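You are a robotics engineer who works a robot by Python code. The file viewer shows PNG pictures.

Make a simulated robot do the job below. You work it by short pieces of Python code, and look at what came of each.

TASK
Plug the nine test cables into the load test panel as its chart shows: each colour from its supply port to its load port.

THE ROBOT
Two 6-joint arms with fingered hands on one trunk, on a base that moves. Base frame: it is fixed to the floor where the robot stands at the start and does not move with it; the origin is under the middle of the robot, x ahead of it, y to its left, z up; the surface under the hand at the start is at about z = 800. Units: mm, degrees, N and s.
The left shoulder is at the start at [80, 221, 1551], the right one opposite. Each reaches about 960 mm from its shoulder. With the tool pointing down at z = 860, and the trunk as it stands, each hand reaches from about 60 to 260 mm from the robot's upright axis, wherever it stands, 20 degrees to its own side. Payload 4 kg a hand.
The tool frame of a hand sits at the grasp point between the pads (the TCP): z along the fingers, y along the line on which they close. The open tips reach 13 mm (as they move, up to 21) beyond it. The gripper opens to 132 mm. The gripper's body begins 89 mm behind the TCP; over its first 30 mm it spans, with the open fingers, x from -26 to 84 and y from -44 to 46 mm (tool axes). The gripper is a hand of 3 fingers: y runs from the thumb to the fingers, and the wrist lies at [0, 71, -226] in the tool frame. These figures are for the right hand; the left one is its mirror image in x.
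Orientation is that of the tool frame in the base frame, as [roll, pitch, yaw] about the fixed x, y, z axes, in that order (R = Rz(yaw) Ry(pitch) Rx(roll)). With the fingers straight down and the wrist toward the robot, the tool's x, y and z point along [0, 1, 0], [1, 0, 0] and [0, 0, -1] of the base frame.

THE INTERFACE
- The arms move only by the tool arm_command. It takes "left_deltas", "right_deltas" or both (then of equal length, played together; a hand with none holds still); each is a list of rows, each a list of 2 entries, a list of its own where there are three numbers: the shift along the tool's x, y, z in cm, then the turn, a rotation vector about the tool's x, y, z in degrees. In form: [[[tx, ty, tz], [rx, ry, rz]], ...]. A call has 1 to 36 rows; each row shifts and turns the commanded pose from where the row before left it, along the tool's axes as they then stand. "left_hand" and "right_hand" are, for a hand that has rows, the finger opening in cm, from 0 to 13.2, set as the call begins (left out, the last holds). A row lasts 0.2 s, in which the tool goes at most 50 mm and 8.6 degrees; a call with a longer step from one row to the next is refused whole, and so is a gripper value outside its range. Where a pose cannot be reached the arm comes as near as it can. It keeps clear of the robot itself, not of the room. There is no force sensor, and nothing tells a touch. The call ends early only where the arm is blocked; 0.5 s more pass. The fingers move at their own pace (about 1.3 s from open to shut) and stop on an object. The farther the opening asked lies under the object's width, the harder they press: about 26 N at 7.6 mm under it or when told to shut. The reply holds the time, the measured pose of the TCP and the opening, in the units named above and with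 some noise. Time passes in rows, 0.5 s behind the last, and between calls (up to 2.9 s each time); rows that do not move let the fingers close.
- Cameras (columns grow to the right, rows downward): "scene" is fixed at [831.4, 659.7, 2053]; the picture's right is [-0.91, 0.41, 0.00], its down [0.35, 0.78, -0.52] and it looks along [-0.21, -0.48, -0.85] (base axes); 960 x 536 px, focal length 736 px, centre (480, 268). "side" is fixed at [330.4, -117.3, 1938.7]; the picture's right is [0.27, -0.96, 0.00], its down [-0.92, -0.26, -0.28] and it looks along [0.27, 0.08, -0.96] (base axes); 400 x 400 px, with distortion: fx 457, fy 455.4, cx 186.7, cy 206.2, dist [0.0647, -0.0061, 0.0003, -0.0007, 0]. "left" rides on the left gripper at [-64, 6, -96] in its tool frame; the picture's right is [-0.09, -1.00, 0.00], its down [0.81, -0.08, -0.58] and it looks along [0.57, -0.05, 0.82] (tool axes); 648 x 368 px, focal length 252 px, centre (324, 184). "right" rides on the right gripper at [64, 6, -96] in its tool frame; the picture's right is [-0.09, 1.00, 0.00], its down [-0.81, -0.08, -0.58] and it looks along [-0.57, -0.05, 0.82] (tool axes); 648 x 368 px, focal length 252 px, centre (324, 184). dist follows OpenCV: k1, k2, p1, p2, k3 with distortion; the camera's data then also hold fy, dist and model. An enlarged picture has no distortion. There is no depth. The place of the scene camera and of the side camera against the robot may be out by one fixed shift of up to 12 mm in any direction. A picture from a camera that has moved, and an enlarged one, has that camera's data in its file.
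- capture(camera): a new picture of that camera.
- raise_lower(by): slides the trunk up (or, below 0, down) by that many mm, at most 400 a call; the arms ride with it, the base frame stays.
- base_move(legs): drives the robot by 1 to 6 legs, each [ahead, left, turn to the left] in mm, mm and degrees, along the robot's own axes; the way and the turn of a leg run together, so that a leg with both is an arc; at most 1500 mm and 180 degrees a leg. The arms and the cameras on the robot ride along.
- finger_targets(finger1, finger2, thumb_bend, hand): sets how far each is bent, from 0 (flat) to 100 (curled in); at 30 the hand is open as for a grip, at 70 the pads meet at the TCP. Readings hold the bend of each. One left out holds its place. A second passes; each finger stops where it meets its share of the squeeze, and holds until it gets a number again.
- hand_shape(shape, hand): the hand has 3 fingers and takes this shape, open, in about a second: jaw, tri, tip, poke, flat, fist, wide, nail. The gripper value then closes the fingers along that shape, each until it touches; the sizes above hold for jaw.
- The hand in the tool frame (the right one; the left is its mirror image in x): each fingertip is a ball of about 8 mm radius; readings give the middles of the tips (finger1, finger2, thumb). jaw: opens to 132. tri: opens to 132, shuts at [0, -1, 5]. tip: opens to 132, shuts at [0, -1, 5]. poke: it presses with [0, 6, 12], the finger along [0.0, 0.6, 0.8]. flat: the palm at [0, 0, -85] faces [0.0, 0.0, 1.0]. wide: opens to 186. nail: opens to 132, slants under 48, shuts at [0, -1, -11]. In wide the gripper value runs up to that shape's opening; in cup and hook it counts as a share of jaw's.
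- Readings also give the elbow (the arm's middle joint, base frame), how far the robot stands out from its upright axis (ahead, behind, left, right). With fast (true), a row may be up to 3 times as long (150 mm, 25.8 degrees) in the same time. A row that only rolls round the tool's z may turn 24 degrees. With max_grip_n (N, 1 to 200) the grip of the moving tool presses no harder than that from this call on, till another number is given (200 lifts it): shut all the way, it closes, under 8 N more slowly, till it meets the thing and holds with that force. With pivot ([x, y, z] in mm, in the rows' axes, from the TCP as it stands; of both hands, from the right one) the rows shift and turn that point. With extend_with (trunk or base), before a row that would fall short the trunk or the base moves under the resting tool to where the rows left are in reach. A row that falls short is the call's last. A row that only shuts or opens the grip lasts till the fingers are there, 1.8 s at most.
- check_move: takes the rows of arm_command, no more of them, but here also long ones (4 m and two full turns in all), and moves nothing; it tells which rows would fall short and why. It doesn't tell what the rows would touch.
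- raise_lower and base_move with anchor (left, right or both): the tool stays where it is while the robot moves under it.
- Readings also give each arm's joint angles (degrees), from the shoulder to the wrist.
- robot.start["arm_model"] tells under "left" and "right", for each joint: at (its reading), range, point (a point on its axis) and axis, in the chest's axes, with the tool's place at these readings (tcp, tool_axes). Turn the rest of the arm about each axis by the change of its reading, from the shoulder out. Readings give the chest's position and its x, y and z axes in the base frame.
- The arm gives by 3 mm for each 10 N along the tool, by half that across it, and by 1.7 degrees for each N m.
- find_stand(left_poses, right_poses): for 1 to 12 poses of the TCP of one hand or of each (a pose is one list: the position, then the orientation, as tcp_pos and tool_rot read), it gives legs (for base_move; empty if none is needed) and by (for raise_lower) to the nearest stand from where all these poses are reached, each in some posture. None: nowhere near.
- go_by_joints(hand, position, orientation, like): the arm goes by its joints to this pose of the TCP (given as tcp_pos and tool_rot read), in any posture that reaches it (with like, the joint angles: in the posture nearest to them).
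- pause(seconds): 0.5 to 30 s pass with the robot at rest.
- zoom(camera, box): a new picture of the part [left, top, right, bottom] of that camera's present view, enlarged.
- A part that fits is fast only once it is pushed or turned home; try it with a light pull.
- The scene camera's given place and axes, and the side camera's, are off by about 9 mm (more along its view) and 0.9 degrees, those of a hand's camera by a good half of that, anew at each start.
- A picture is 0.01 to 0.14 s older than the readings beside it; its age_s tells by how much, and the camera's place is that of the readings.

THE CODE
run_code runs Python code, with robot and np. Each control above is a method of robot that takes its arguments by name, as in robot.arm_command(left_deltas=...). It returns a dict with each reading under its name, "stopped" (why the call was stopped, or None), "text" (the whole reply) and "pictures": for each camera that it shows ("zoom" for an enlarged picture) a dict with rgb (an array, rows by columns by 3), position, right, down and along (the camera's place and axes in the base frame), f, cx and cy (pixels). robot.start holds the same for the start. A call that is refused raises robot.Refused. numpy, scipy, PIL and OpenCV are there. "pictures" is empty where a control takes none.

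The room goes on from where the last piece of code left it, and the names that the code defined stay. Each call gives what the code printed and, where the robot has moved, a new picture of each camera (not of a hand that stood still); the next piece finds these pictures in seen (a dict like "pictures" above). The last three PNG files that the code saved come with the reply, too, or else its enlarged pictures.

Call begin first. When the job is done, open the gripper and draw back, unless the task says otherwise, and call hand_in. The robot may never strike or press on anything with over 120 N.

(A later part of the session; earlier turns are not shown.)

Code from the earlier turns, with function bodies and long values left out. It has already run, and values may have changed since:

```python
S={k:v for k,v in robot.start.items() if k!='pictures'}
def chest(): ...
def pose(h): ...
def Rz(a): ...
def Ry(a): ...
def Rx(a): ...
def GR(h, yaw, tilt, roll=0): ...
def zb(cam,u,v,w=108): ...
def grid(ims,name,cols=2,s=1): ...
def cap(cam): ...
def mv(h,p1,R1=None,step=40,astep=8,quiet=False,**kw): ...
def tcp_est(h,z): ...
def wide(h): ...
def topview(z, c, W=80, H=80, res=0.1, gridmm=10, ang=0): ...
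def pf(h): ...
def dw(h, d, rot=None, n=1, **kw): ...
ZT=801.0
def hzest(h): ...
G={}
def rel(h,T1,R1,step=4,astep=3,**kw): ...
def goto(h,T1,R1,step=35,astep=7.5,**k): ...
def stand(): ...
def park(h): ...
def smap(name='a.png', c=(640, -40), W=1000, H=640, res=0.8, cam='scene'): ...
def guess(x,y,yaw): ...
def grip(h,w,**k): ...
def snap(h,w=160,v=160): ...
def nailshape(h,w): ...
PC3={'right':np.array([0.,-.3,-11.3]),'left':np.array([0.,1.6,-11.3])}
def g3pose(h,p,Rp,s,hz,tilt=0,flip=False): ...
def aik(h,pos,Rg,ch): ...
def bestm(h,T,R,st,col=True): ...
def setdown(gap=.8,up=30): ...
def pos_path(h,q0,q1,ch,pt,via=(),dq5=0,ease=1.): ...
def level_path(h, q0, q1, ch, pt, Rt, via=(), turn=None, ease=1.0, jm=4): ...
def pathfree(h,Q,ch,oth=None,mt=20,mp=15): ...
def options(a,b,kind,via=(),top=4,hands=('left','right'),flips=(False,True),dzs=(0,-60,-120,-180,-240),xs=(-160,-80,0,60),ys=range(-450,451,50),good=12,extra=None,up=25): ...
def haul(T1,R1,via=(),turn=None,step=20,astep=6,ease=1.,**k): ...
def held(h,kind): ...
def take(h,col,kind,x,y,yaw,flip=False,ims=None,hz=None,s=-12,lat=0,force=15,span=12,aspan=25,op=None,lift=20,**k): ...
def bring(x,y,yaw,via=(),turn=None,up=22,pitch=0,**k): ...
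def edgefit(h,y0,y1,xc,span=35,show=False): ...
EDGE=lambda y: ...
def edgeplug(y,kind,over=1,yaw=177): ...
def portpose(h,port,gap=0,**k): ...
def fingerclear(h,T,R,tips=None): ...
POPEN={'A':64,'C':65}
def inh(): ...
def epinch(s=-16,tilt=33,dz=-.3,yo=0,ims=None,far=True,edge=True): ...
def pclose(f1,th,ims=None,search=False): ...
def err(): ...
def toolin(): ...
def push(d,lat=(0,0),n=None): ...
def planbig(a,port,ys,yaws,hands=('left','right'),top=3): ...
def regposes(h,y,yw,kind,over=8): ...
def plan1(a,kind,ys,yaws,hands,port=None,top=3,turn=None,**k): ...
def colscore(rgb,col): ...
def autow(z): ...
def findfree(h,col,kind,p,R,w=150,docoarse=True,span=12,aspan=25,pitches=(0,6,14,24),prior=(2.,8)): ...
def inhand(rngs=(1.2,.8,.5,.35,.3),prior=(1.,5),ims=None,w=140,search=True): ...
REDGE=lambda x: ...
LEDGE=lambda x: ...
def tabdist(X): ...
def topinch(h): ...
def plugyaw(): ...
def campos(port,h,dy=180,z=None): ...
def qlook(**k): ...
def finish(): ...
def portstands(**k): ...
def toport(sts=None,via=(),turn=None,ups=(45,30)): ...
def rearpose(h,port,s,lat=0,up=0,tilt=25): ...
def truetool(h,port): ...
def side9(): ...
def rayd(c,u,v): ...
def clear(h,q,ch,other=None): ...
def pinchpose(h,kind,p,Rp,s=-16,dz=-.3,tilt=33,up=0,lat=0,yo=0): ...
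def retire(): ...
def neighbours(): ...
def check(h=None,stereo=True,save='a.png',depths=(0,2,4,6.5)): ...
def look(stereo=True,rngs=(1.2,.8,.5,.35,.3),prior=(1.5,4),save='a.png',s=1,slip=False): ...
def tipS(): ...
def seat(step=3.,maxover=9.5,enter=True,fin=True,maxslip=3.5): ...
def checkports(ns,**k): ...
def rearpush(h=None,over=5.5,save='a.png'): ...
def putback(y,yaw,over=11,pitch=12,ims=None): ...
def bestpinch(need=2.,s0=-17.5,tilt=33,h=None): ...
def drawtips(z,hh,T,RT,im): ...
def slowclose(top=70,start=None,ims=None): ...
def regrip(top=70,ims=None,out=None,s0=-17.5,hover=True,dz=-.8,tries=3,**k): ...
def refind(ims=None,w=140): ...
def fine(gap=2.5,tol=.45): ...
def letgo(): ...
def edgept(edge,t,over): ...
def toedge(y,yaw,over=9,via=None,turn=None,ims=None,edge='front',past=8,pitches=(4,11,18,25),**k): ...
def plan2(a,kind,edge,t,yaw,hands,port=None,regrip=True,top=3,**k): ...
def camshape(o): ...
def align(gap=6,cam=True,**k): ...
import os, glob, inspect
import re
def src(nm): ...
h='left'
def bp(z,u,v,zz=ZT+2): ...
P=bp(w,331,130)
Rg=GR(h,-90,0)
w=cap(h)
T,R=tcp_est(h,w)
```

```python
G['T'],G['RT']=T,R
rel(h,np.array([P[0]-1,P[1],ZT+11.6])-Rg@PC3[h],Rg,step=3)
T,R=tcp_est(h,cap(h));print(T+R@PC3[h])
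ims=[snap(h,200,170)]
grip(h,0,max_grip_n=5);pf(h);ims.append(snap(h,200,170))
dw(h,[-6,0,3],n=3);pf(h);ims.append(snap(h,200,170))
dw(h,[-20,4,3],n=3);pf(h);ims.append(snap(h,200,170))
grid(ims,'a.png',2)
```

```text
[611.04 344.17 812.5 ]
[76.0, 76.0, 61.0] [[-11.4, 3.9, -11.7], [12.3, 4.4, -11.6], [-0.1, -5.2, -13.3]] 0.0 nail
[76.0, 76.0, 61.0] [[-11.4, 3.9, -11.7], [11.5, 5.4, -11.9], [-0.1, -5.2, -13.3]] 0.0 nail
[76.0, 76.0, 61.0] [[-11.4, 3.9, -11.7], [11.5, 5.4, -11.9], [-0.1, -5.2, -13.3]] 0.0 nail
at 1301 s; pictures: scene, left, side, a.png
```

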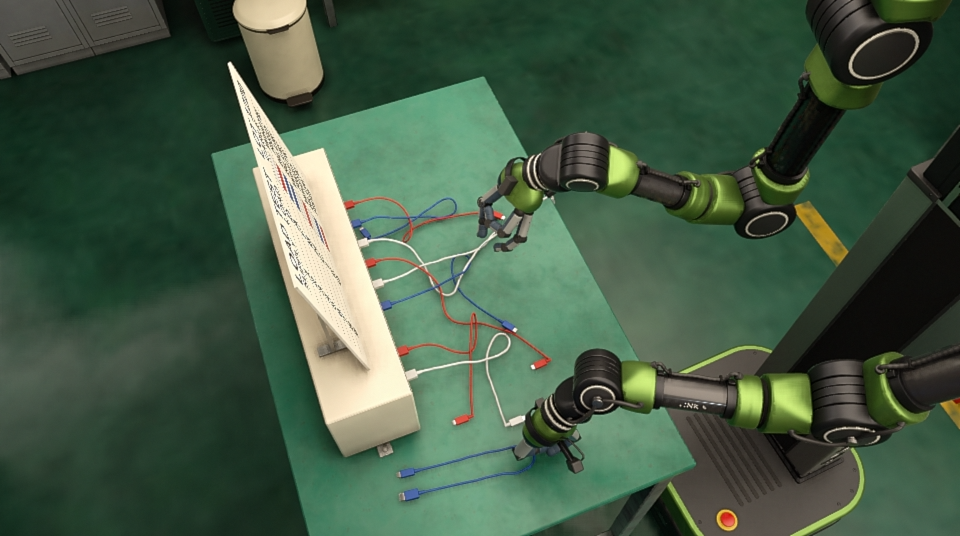

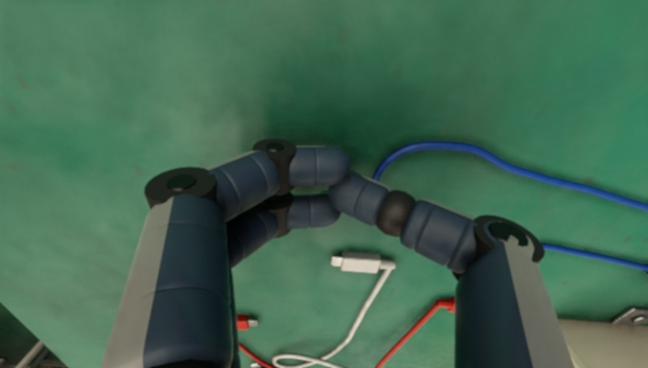

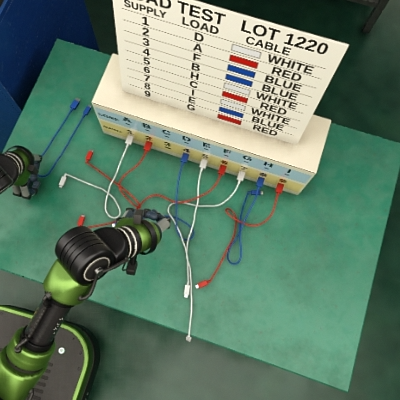

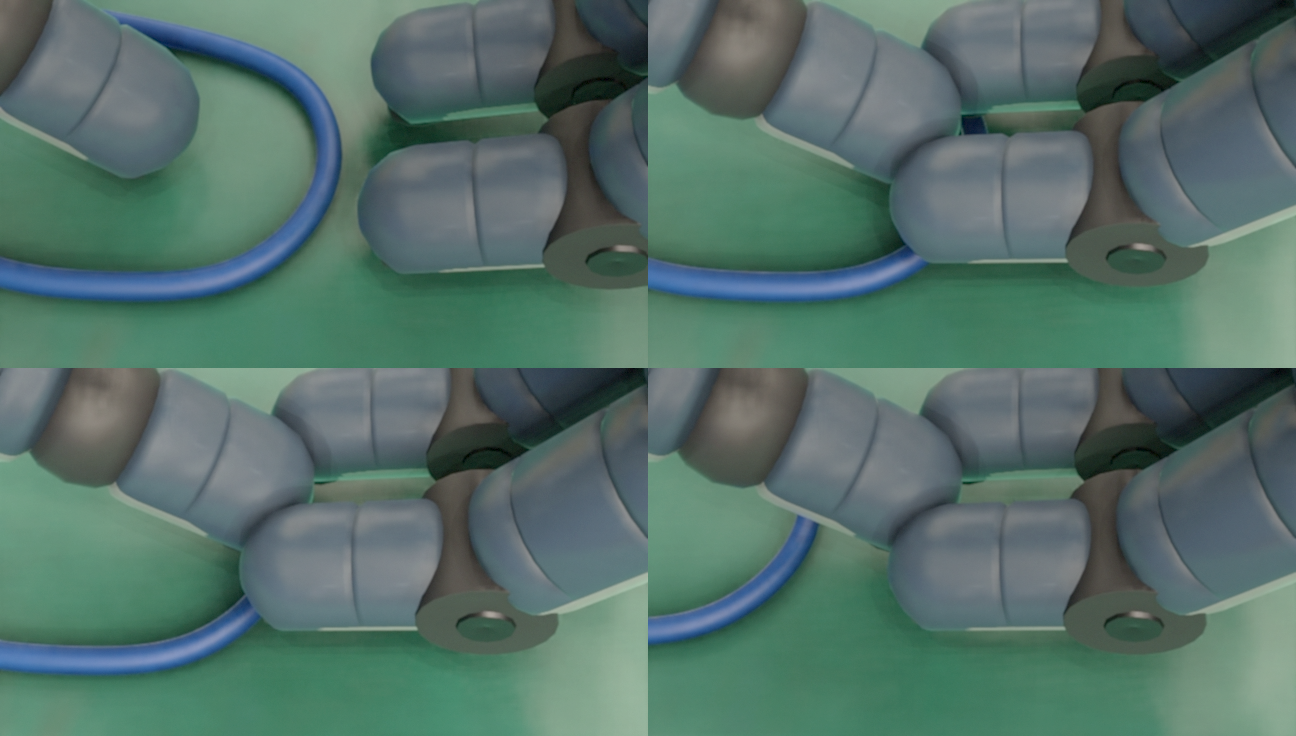

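```python
dw(h,[0,0,12],n=2);grip(h,30,max_grip_n=200);pf(h)
th=np.array(S[h+'_fingertips'][2])+[0,1.9,0]
Rg=GR(h,-90,0)@Rx(-10)
if (Rg@th)[2]>(Rg@np.array(S[h+'_fingertips'][0]))[2]: Rg=GR(h,-90,0)@Rx(10)
print(Rg@th,Rg@np.array(S[h+'_fingertips'][0]))
mv(h,np.array([630,342,ZT+20])-Rg@th,Rg,quiet=True)
def tipw(h,i,n=3):
    t=np.array(S[h+'_fingertips'][i])+[0,1.9 if h=='left' else 0,0];L=[]
    for k in range(n):
        T,R=tcp_est(h,cap(h));L.append(T+R@t)
    return np.mean(L,0)
t=tipw(h,2);print(t)
dw(h,[0,0,ZT+9.3-t[2]],n=4);print(tipw(h,2));ims=[snap(h,200,170)]
dw(h,[-25,3,0],n=5);print(tipw(h,2));ims.append(snap(h,200,170))
grid(ims,'a.png',2)
```

```text
[66.0, 66.0, 48.0] [[-12.5, 22.8, -10.8], [12.0, 23.5, -10.6], [0.1, -24.4, -11.7]] 29.1 nail
[24.19 -0.1   7.62] [-20.58  12.5   14.6 ]
[630.49 341.24 821.25]
[631.01 341.09 811.71]
[605.75 343.86 810.68]
at 1306 s; pictures: scene, left, side, a.png
```

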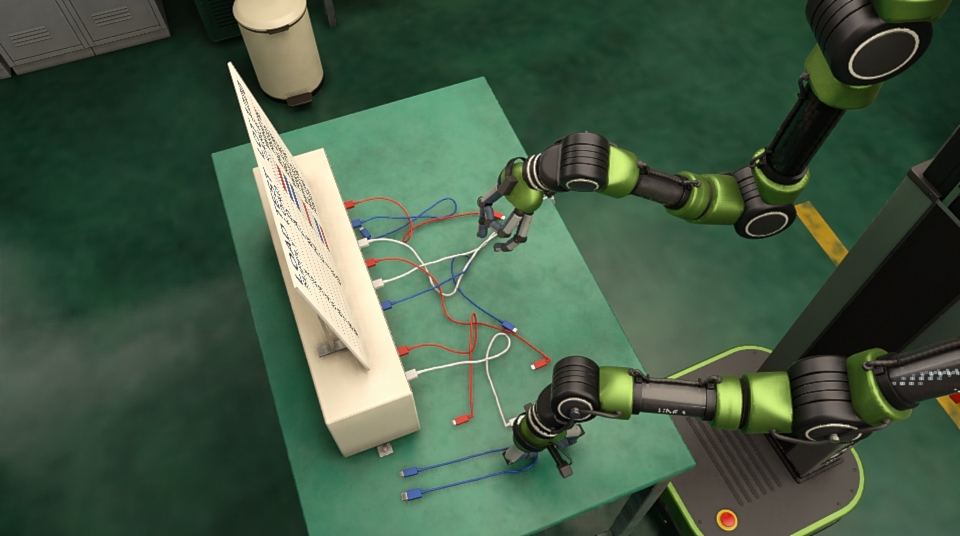

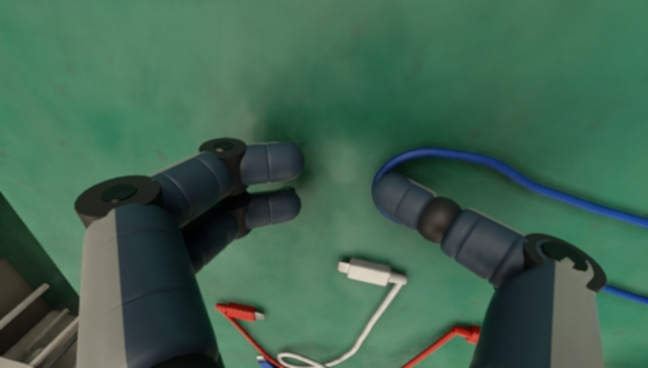

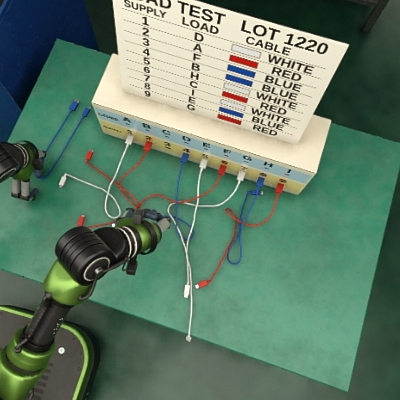

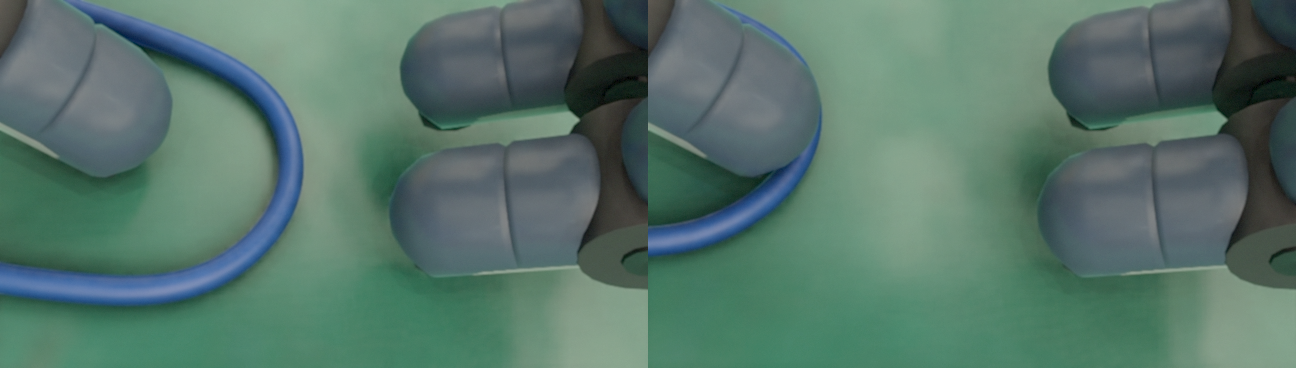

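```python
ims=[]
for tgt in ([545,362],[485,376],[425,385],[385,388]):
    t=tipw(h,2,2);d=np.r_[np.array(tgt)-t[:2],np.clip(ZT+9.5-t[2],-1,1)];dw(h,d,n=7);ims.append(snap(h,200,170));print(t,d)
dw(h,[5,0,0],n=2);dw(h,[0,0,60],n=4)
grid(ims,'b.png',2,s=.6);r=smap()
```

```text
[605.75 343.86 810.67] [-60.75  18.14  -0.17]
[545.39 362.4  810.35] [-60.39  13.6    0.15]
[485.3  376.38 810.23] [-60.3    8.62   0.27]
[424.67 385.66 812.42] [-39.67   2.34  -1.  ]
at 1317 s; pictures: scene, left, side, b.png, a.png
```

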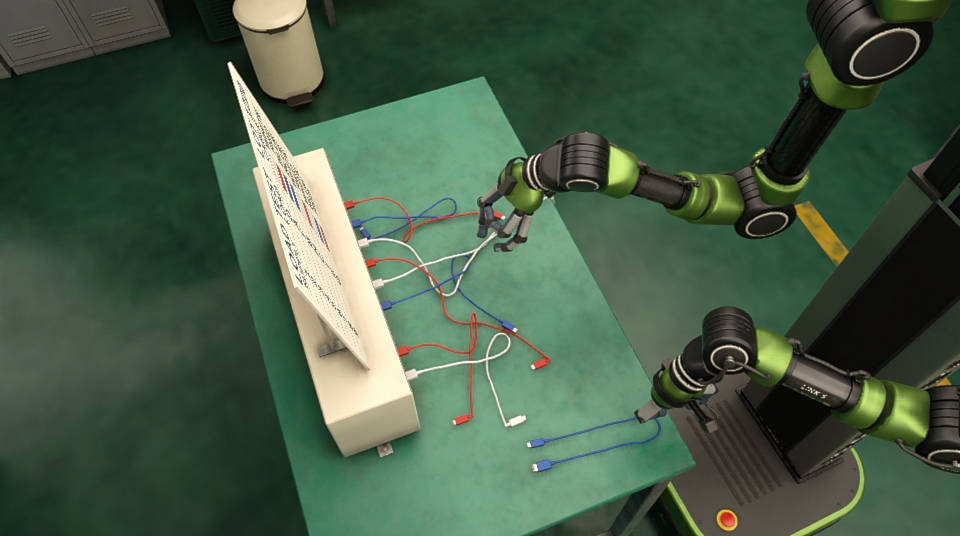

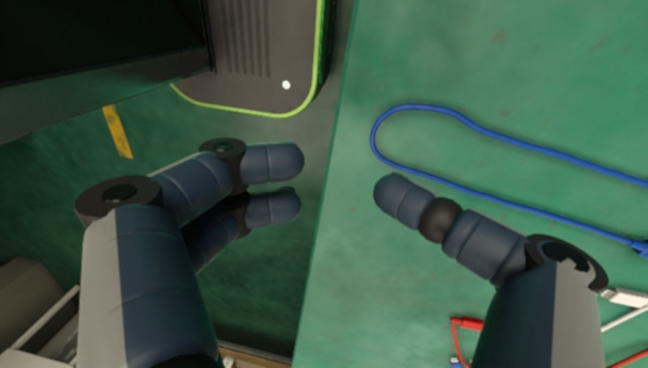

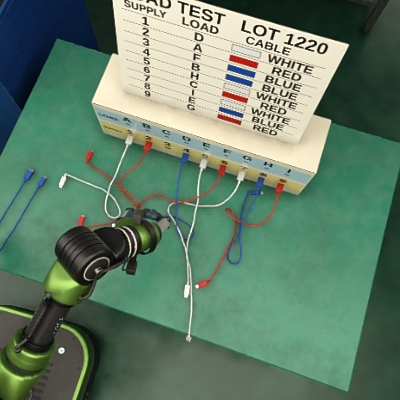

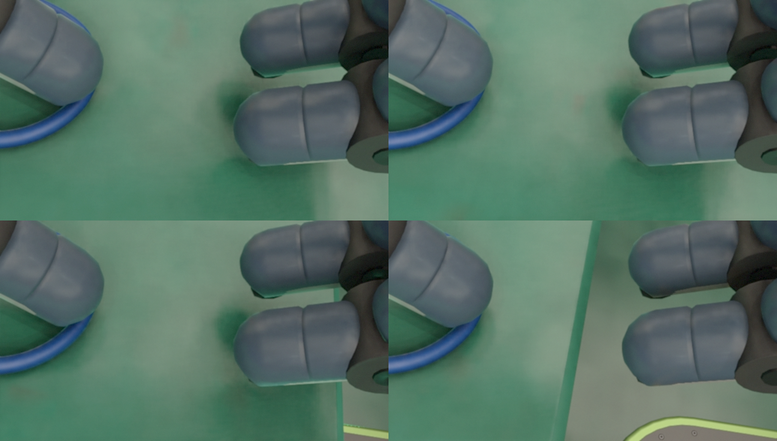

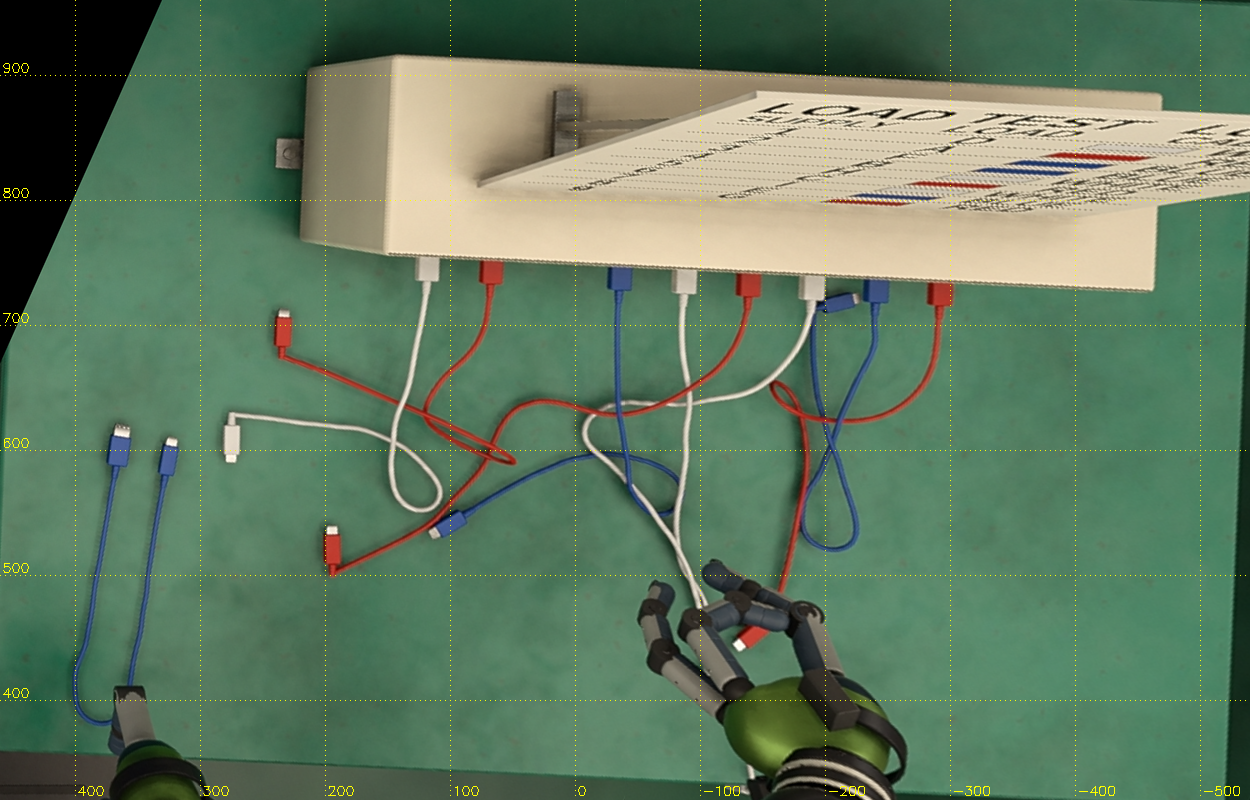

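```python
park('left')
for t,yw in((600,90),(600,100),(520,90),(660,80)):
    plan2((603,365,-7),'A','left',t,yw,('right','left'),regrip=False,ys=range(200,451,50),xs=(-80,0),dzs=(-60,-140,-200))
for hh in('left','right'):
  for t,yw in((600,90),(600,100),(520,90),(660,80),(560,80)):
    p,_=edgept('left',t,9);Rp=Rz(yw)@Ry(18);p=p+Rp@[24,0,0]+[0,0,ZT]
    print(hh,t,yw,round(bestm(hh,*pinchpose(hh,'A',p,Rp),tuple(stand()))))
```

```text
left 600 90 None [('right', False, (5, 400, 0, -138), 6, 0), ('right', False, (0, 400, 0, -140), 6, 0), ('left', True, (0, 200, 0, -60), 5, 0)]
left 600 100 None [('right', False, (5, 400, 0, -138), 6, 0), ('right', False, (0, 400, 0, -140), 6, 0)]
left 520 90 None [('right', False, (5, 400, 0, -138), 6, 0), ('right', False, (0, 400, 0, -140), 6, 0), ('left', True, (0, 200, 0, -60), 8, 0)]
left 660 80 None [('left', True, (0, 200, 0, -140), 15, 0), ('left', True, (0, 250, 0, -60), 12, 0), ('right', False, (0, 450, 0, -140), 6, 0)]
left 600 90 -1
left 600 100 -1
left 520 90 -1
left 660 80 -1
left 560 80 -1
right 600 90 34
right 600 100 29
right 520 90 40
right 660 80 22
right 560 80 43
at 1321 s; pictures: scene, left, side
```

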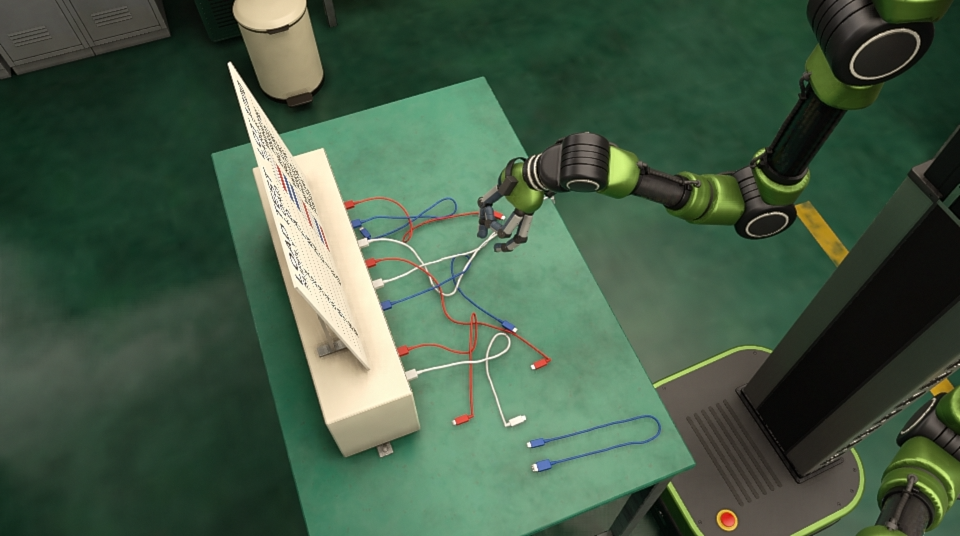

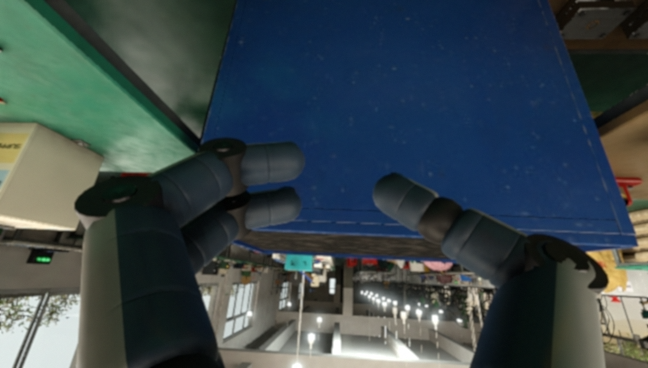

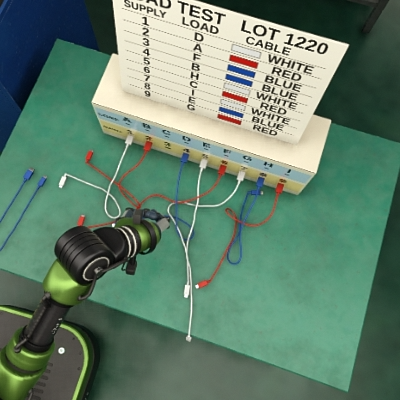

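```python
h='right';ims=[]
take(h,'blue','A',603,365,-7,ims=ims)
toedge(590,92,over=9,edge='left',ims=ims,turn=99)
grid(ims,'a.png',2)
```

```text
no IK
Traceback (most recent call last):
  File "code183", line 2, in <module>
    take(h,'blue','A',603,365,-7,ims=ims)
    ~~~~^^^^^^^^^^^^^^^^^^^^^^^^^^^^^^^^^
RuntimeError: no plan
at 1321 s; pictures: none, as the robot has not moved
```

```python
nailshape(h,30)
p,Rp=guess(603,365,-7)
for hz in(48,21,13):
    T,R=g3pose(h,p,Rp,-14,hz,0,False);print(hz,[np.round(q) for q in aik(h,T,R,chest())],bestm(h,T,R,tuple(stand())))
take(h,'blue','A',603,365,-7,ims=ims)
toedge(590,92,over=9,edge='left',ims=ims,turn=99)
grid(ims,'a.png',2)
```

```text
48 [array([ -26.,   35.,    0.,   50.,  -34., -107.,  -61.])] 8.360595800717562
21 [array([ -26.,   37.,    0.,   42.,  -33., -102.,  -57.])] 13.331505720401424
13 [array([ -26.,   38.,    0.,   39.,  -33., -100.,  -56.])] 14.426040510529731
 plug [611.63 369.36 805.49] [ 0.95 -0.38 -9.04] score 0.90 135 93 0.048 low 0.3
 plug [612.15 368.91 805.52] [-0.51  0.48 -9.05] score 0.00 142 110 0.054 low 0.5
 hz 13.1 width 5.8 -> 5.7
 width 5.8
 plug [614.19 484.5  788.46] [-18.15  34.88  35.86] 76 55 0.04 rear: beyond edge 9.9, above table 1.2
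 best pinch L (-13.5, 14, -3.3) R (-17.5, -14, -1.2)
at 1347 s; pictures: scene, right, side, a.png
```

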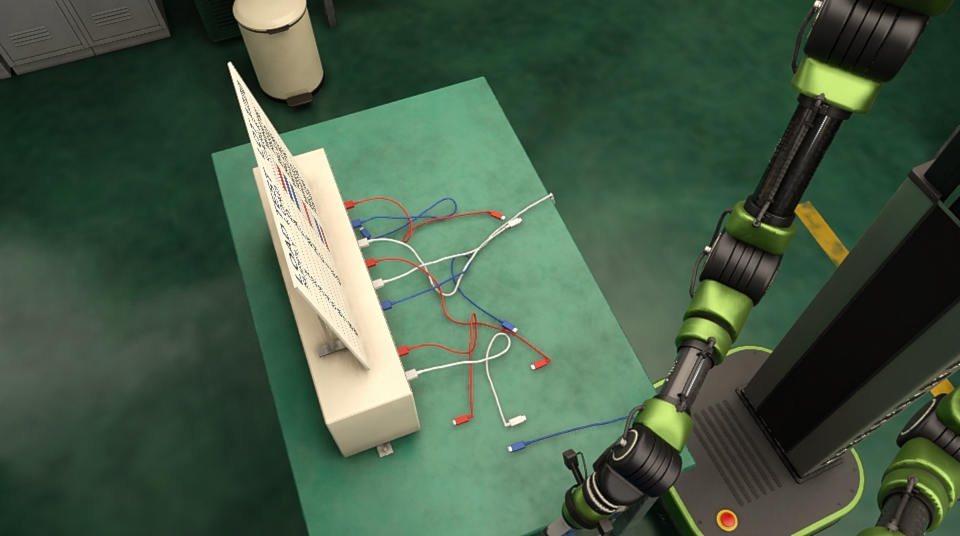

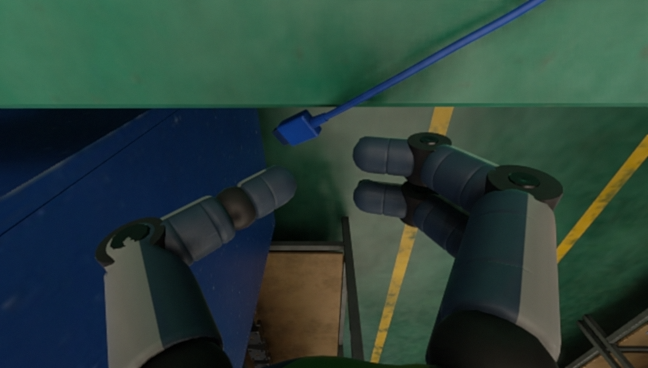

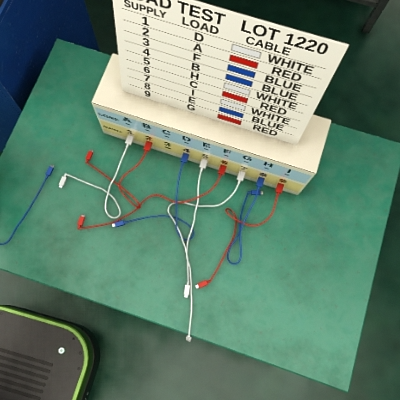

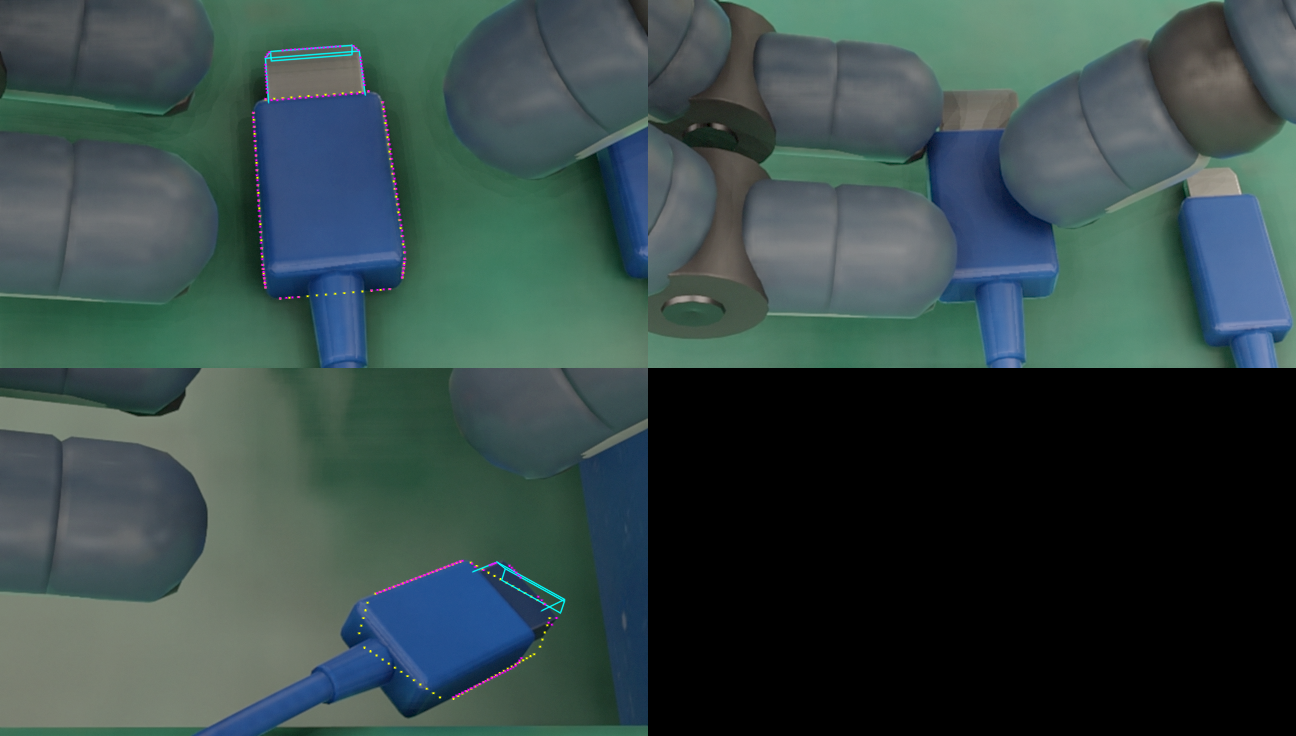

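```python
im=findfree(h,'blue','A',np.array([616,486,795.]),Rz(30),pitches=(4,11,18,25),span=14,aspan=15)
print(bestpinch(h='left'),bestpinch(h='right'))
for yo in(-14,-20,-26,-32):
    b=POPEN['A'];y=23-(b-62)*1.85;tips=np.array([[12,y,6],[0,0,-44],[0,-y,3.8]])
    print(yo,[np.round(fingerclear(h,*pinchpose(h,'A',G['p'],G['R'],s=s,yo=yo),tips),1) for s in(-17,-15)],[np.round(fingerclear(h,*pinchpose(h,'A',G['p'],G['R'],s=s,yo=-yo),tips),1) for s in(-17,-15)])
grid([im],'b.png',1)
```

```text
plug [613.42 485.14 784.82] [-3.04 27.19 31.23] 120 120 0.027 rear: beyond edge 10.8, above table -5.2
(-17.5, -6, -8.7) (-17.5, 0, -8.3)
-14 [array([24.6, -8.3]), array([25.6, -8.3])] [array([20.6, -8.6]), array([21.6, -8.6])]
-20 [array([24.8, -8.3]), array([25.8, -8.3])] [array([19.3, -8.6]), array([20.3, -8.6])]
-26 [array([24.9, -8.3]), array([25.9, -8.3])] [array([17.8, -8.9]), array([18.8, -9. ])]
-32 [array([24.8, -8.3]), array([25.8, -8.3])] [array([16.2, -9. ]), array([17.2, -9. ])]
at 1347 s; pictures: b.png
```

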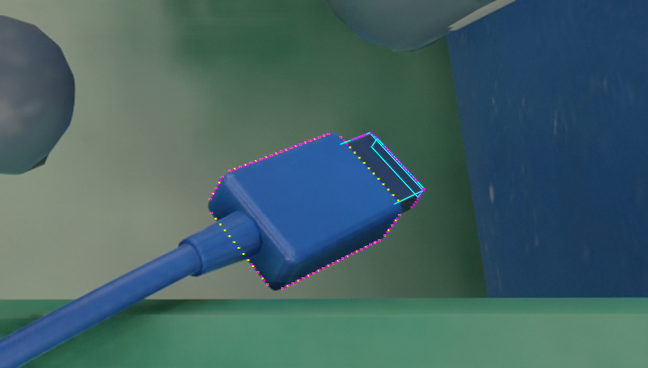

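```python
dw(h,[0,0,20],n=2);park('right')
r=smap(c=(520,300),W=460,H=400,res=.4)
```

```text
at 1353 s; pictures: scene, right, side, a.png
```

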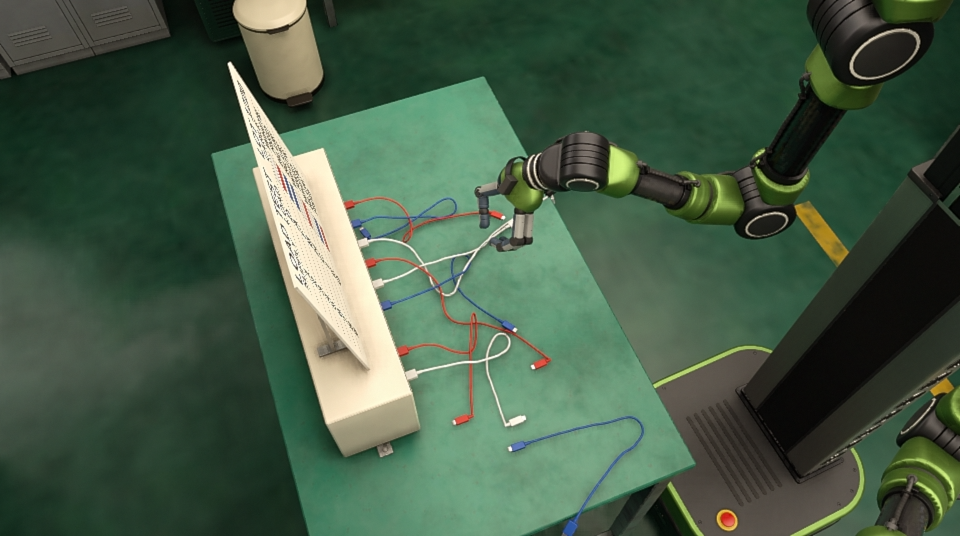

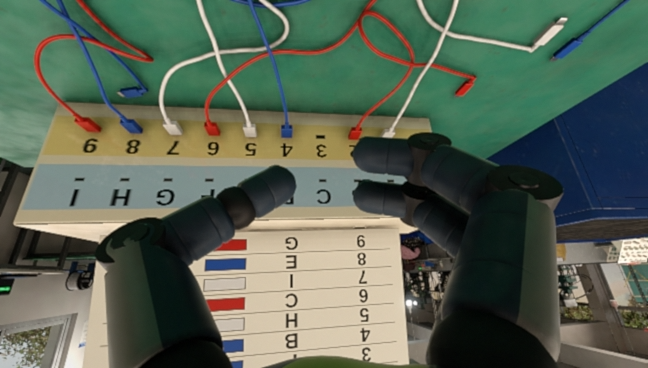

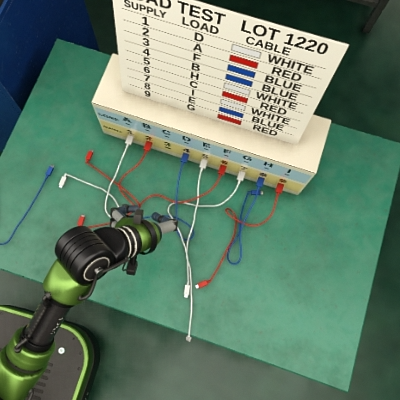

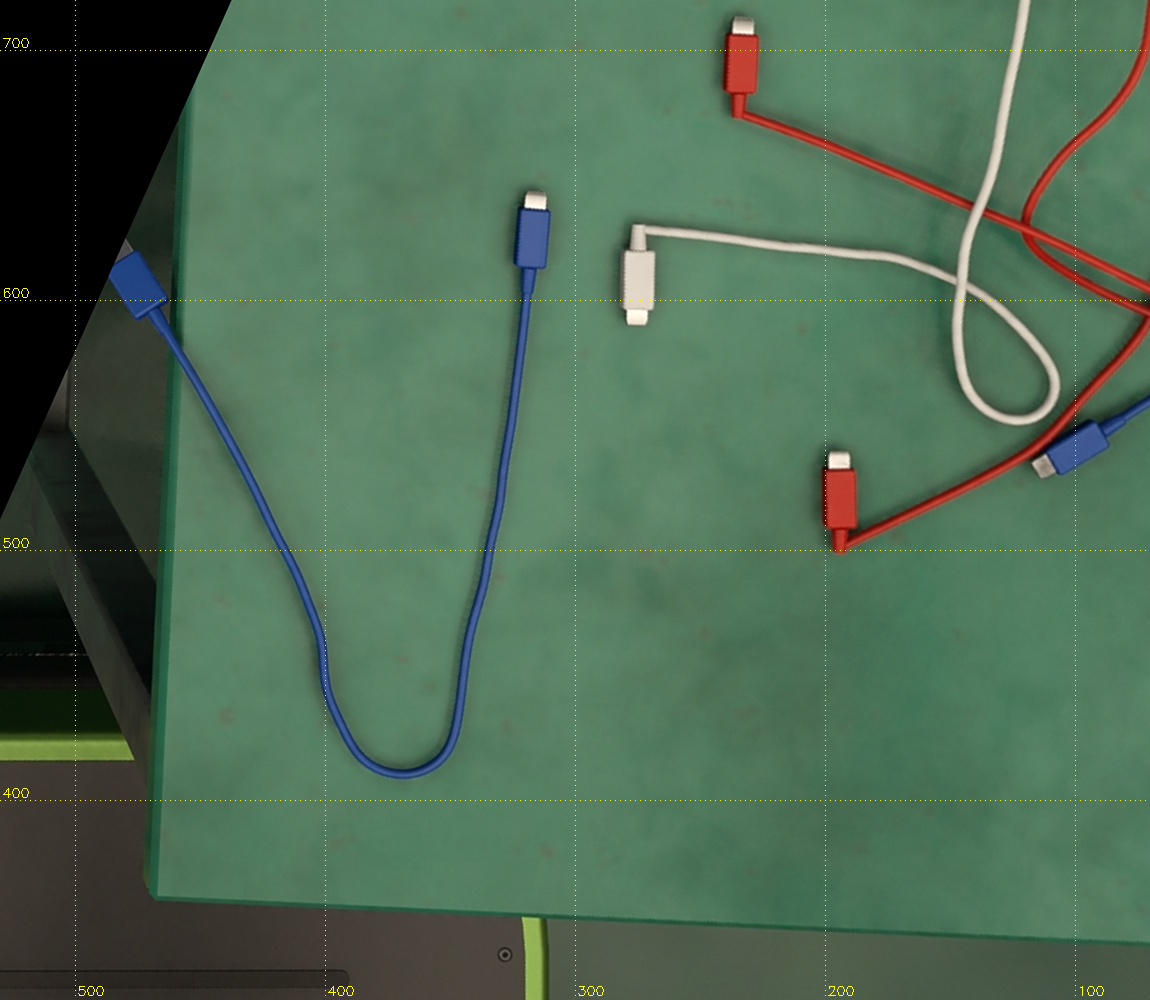

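```python
open('move16.py','w').write('''
def hookR(h,yaw,tilt=0): return GR(h,yaw,tilt)@Rx(10)
def hookon(h,x,y,yaw,tilt=0,op=30,hz=9.4):
    nailshape(h,op);th=np.array(S[h+'_fingertips'][2])+[0,1.9 if h=='left' else 0,0];R=hookR(h,yaw,tilt);G['h']=h
    goto(h,np.array([x,y,ZT+32])-R@th,R,mt=20);t=tipw(h,2);dw(h,[x-t[0],y-t[1],ZT+17-t[2]],n=3);t=tipw(h,2);dw(h,[0,0,ZT+hz-t[2]],n=4);print(' thumb',tipw(h,2,2));return snap(h,220,170)
def hookdrag(pts,hz=9.4,ims=None):
    h=G['h']
    for tgt in pts:
        t=tipw(h,2,2);d=np.r_[np.array(tgt)-t[:2],np.clip(ZT+hz-t[2],-1,1)];dw(h,d,n=int(max(2,np.linalg.norm(d)/9)))
        if ims is not None: ims.append(snap(h,220,170))
    return d
def hookoff(d,up=50):
    h=G['h'];dw(h,-5*d/np.linalg.norm(d)*[1,1,0]+[0,0,1],n=2);dw(h,[0,0,up],n=4)
''');exec(open('move16.py').read())
h='right';th=np.array(S[h+'_fingertips'][2])
R=hookR(h,160);print(R@th,R@np.array(S[h+'_fingertips'][0]),[round(bestm(h,np.array([x,y,800.]),R,tuple(stand()))) for x,y in((432,368),(400,250),(385,150))])
ims=[hookon(h,434,368,160)]
d=hookdrag([(412,330),(398,280),(392,230)],ims=ims)
grid(ims,'b.png',2,s=.6)
```

```text
[ 6.27 18.39 15.41] [  3.51 -25.44   7.27] [45, 35, 19]
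goal in collision (np.float64(-2.1065673723857117), np.float64(272.83176419185673), np.float64(184.4018222009953))
 thumb [434.64 368.54 815.92]
at 1369 s; pictures: scene, right, side, b.png
```

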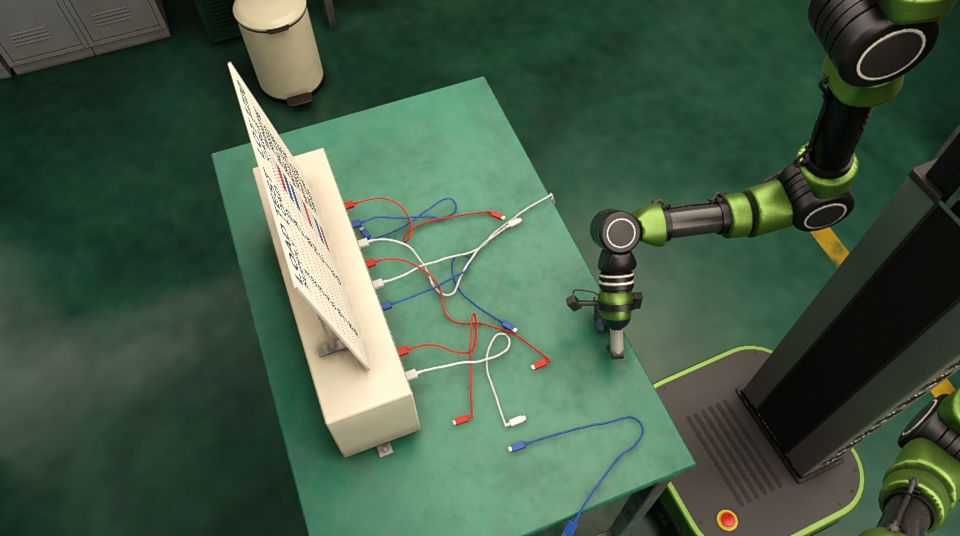

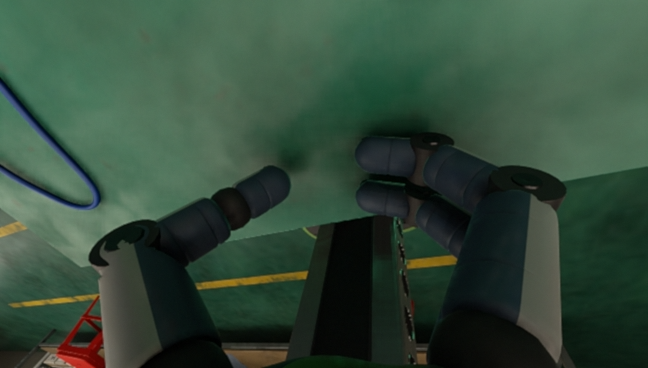

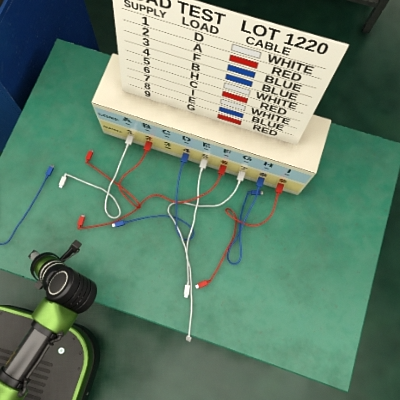

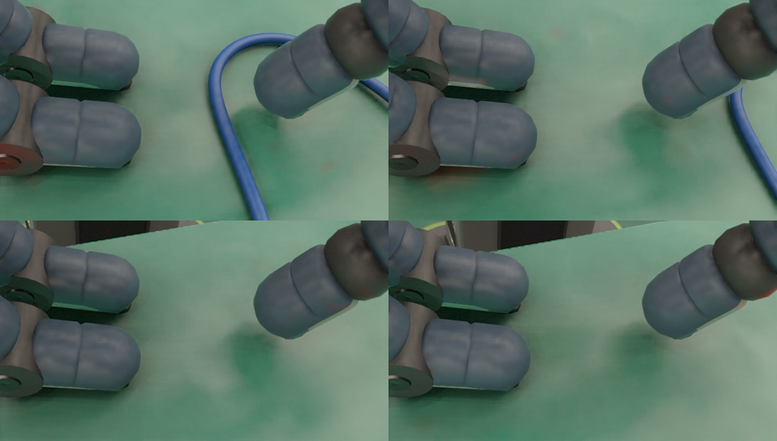

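```python
dw(h,[0,0,40],n=3)
t=open('move16.py').read().replace('Rx(10)','Rx(-10)').replace("R=hookR(h,yaw,tilt);G['h']=h","R=hookR(h,yaw,tilt);G['h']=h\n    assert all((R@th)[2]<(R@np.array(f))[2]-2 for f in S[h+'_fingertips'][:2])").replace("print(' thumb',tipw(h,2,2));","t=tipw(h,2,2);print(' thumb',t)\n    if t[2]>ZT+hz+2.5: dw(h,[0,0,15]);raise RuntimeError('did not get down')\n    ")
open('move16.py','w').write(t);exec(t)
ims=[hookon(h,434,368,160)]
d=hookdrag([(415,335)],ims=ims)
grid(ims,'b.png',2,s=.6)
```

```text
thumb [435.93 367.11 810.39]
at 1377 s; pictures: scene, right, side, b.png
```

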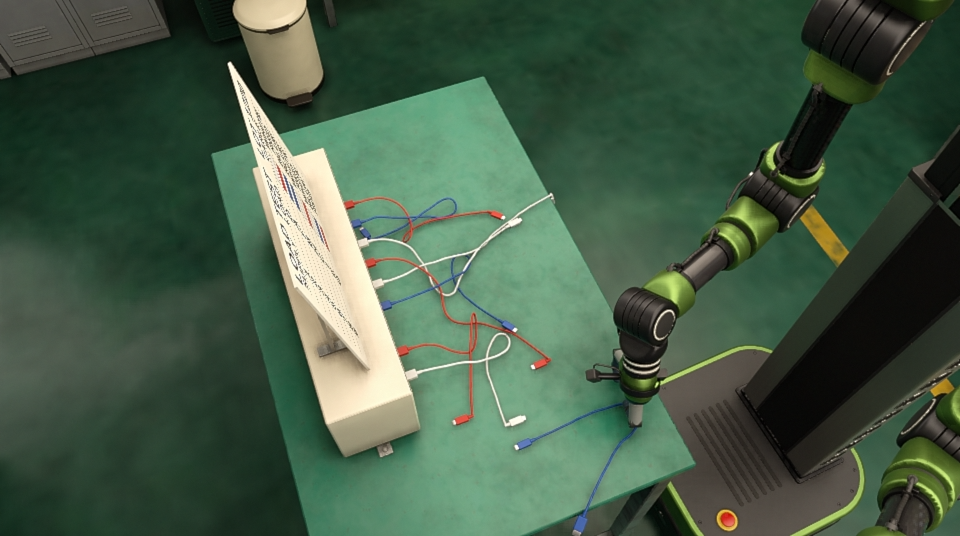

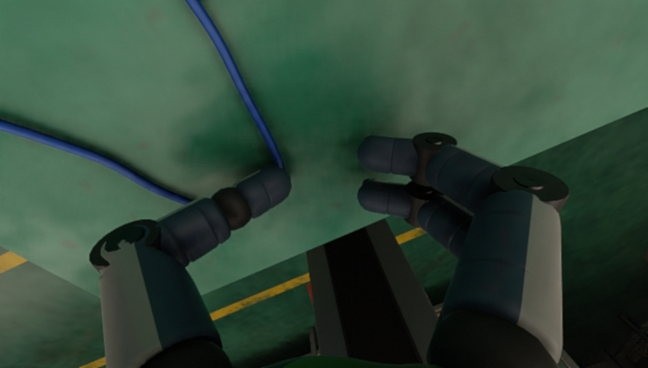

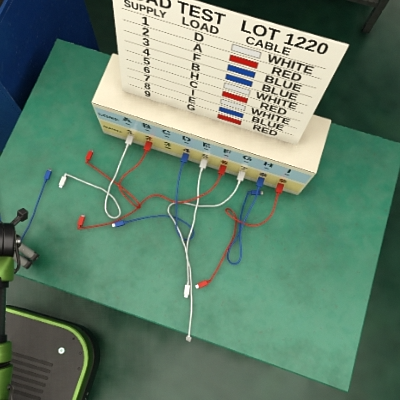

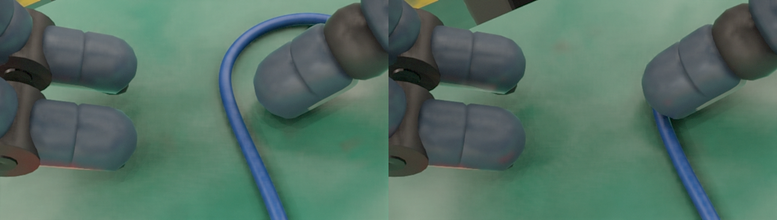

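```python
ims=[]
d=hookdrag([(400,290),(390,240),(385,190)],ims=ims)
hookoff(d);park(h)
grid(ims,'b.png',2,s=.6);r=smap(c=(520,300),W=460,H=400,res=.5)
```

```text
at 1392 s; pictures: scene, right, side, b.png, a.png
```

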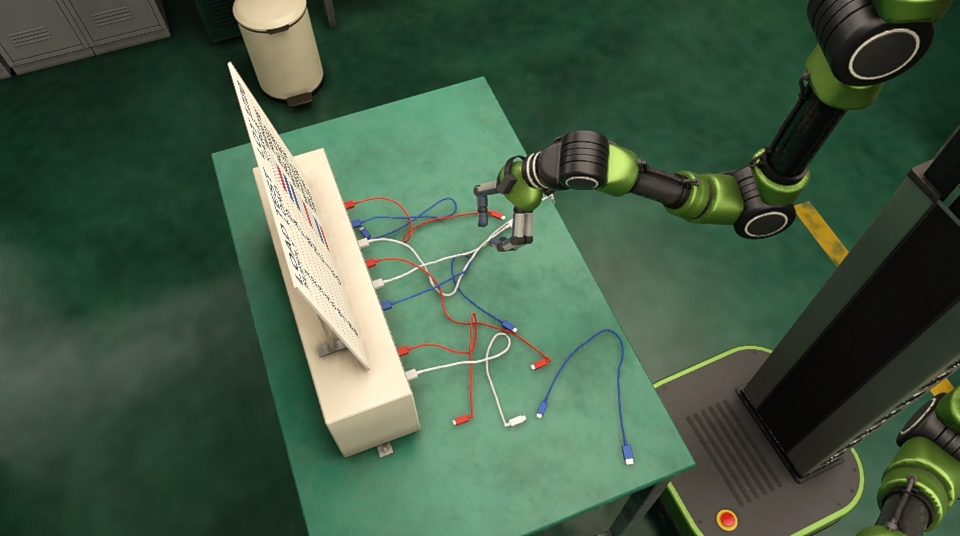

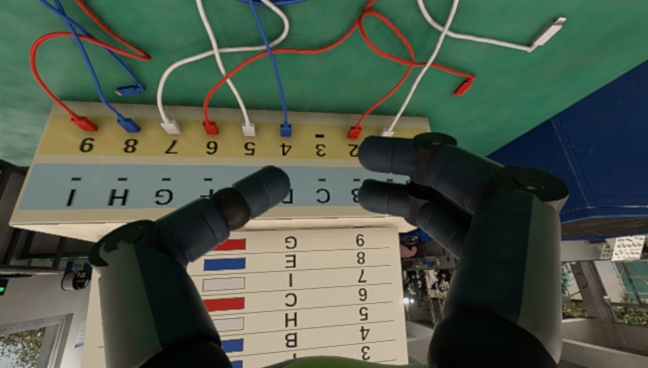

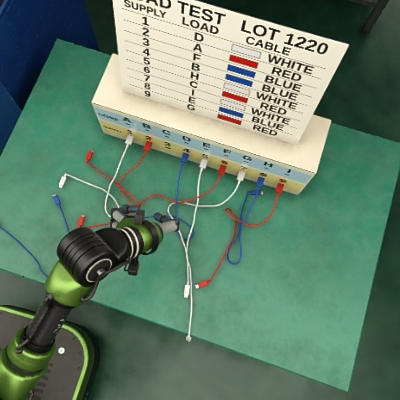

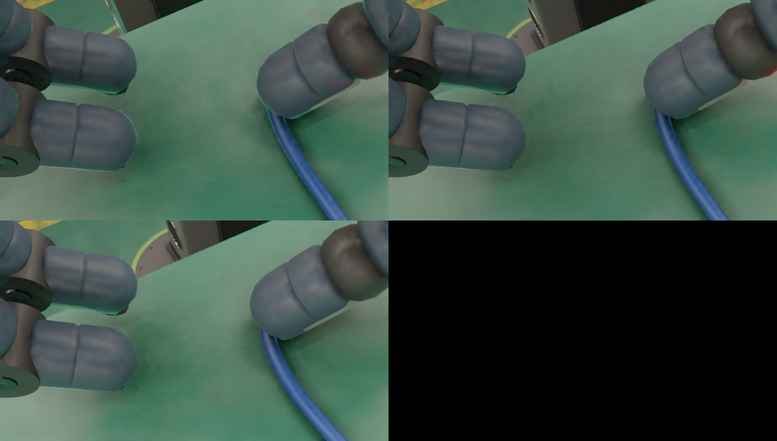

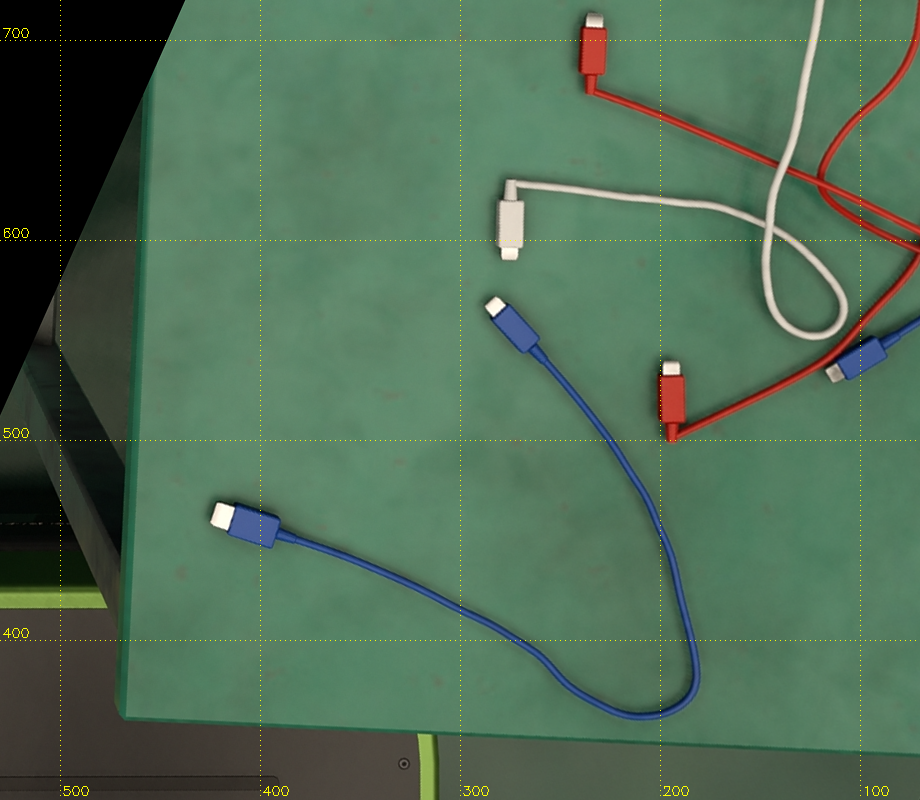

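```python
p,_=edgept('left',410,9);Rp=Rz(88)@Ry(18);p=p+Rp@[24,0,0]+[0,0,ZT]
print(bestm(h,*pinchpose(h,'A',p,Rp),tuple(stand())))
ims=[]
take(h,'blue','A',457,403,73,ims=ims)
toedge(408,92,over=9,edge='left',ims=ims,turn=19,via=[np.array([415,445,826.])],past=5)
grid(ims,'a.png',2)
```

```text
45.42727010631059
 plug [461.65 421.9  804.61] [ 0.34  2.59 71.53] score 0.90 142 128 0.049 low -0.4
 plug [462.18 420.75 804.61] [-0.33  2.6  71.27] score 0.00 140 127 0.045 low -0.4
 hz 13.3 width 7.0 -> 0.0
Traceback (most recent call last):
  File "code190", line 4, in <module>
    take(h,'blue','A',457,403,73,ims=ims)
    ~~~~^^^^^^^^^^^^^^^^^^^^^^^^^^^^^^^^^
RuntimeError: not held
at 1404 s; pictures: scene, right, side, a.png
```

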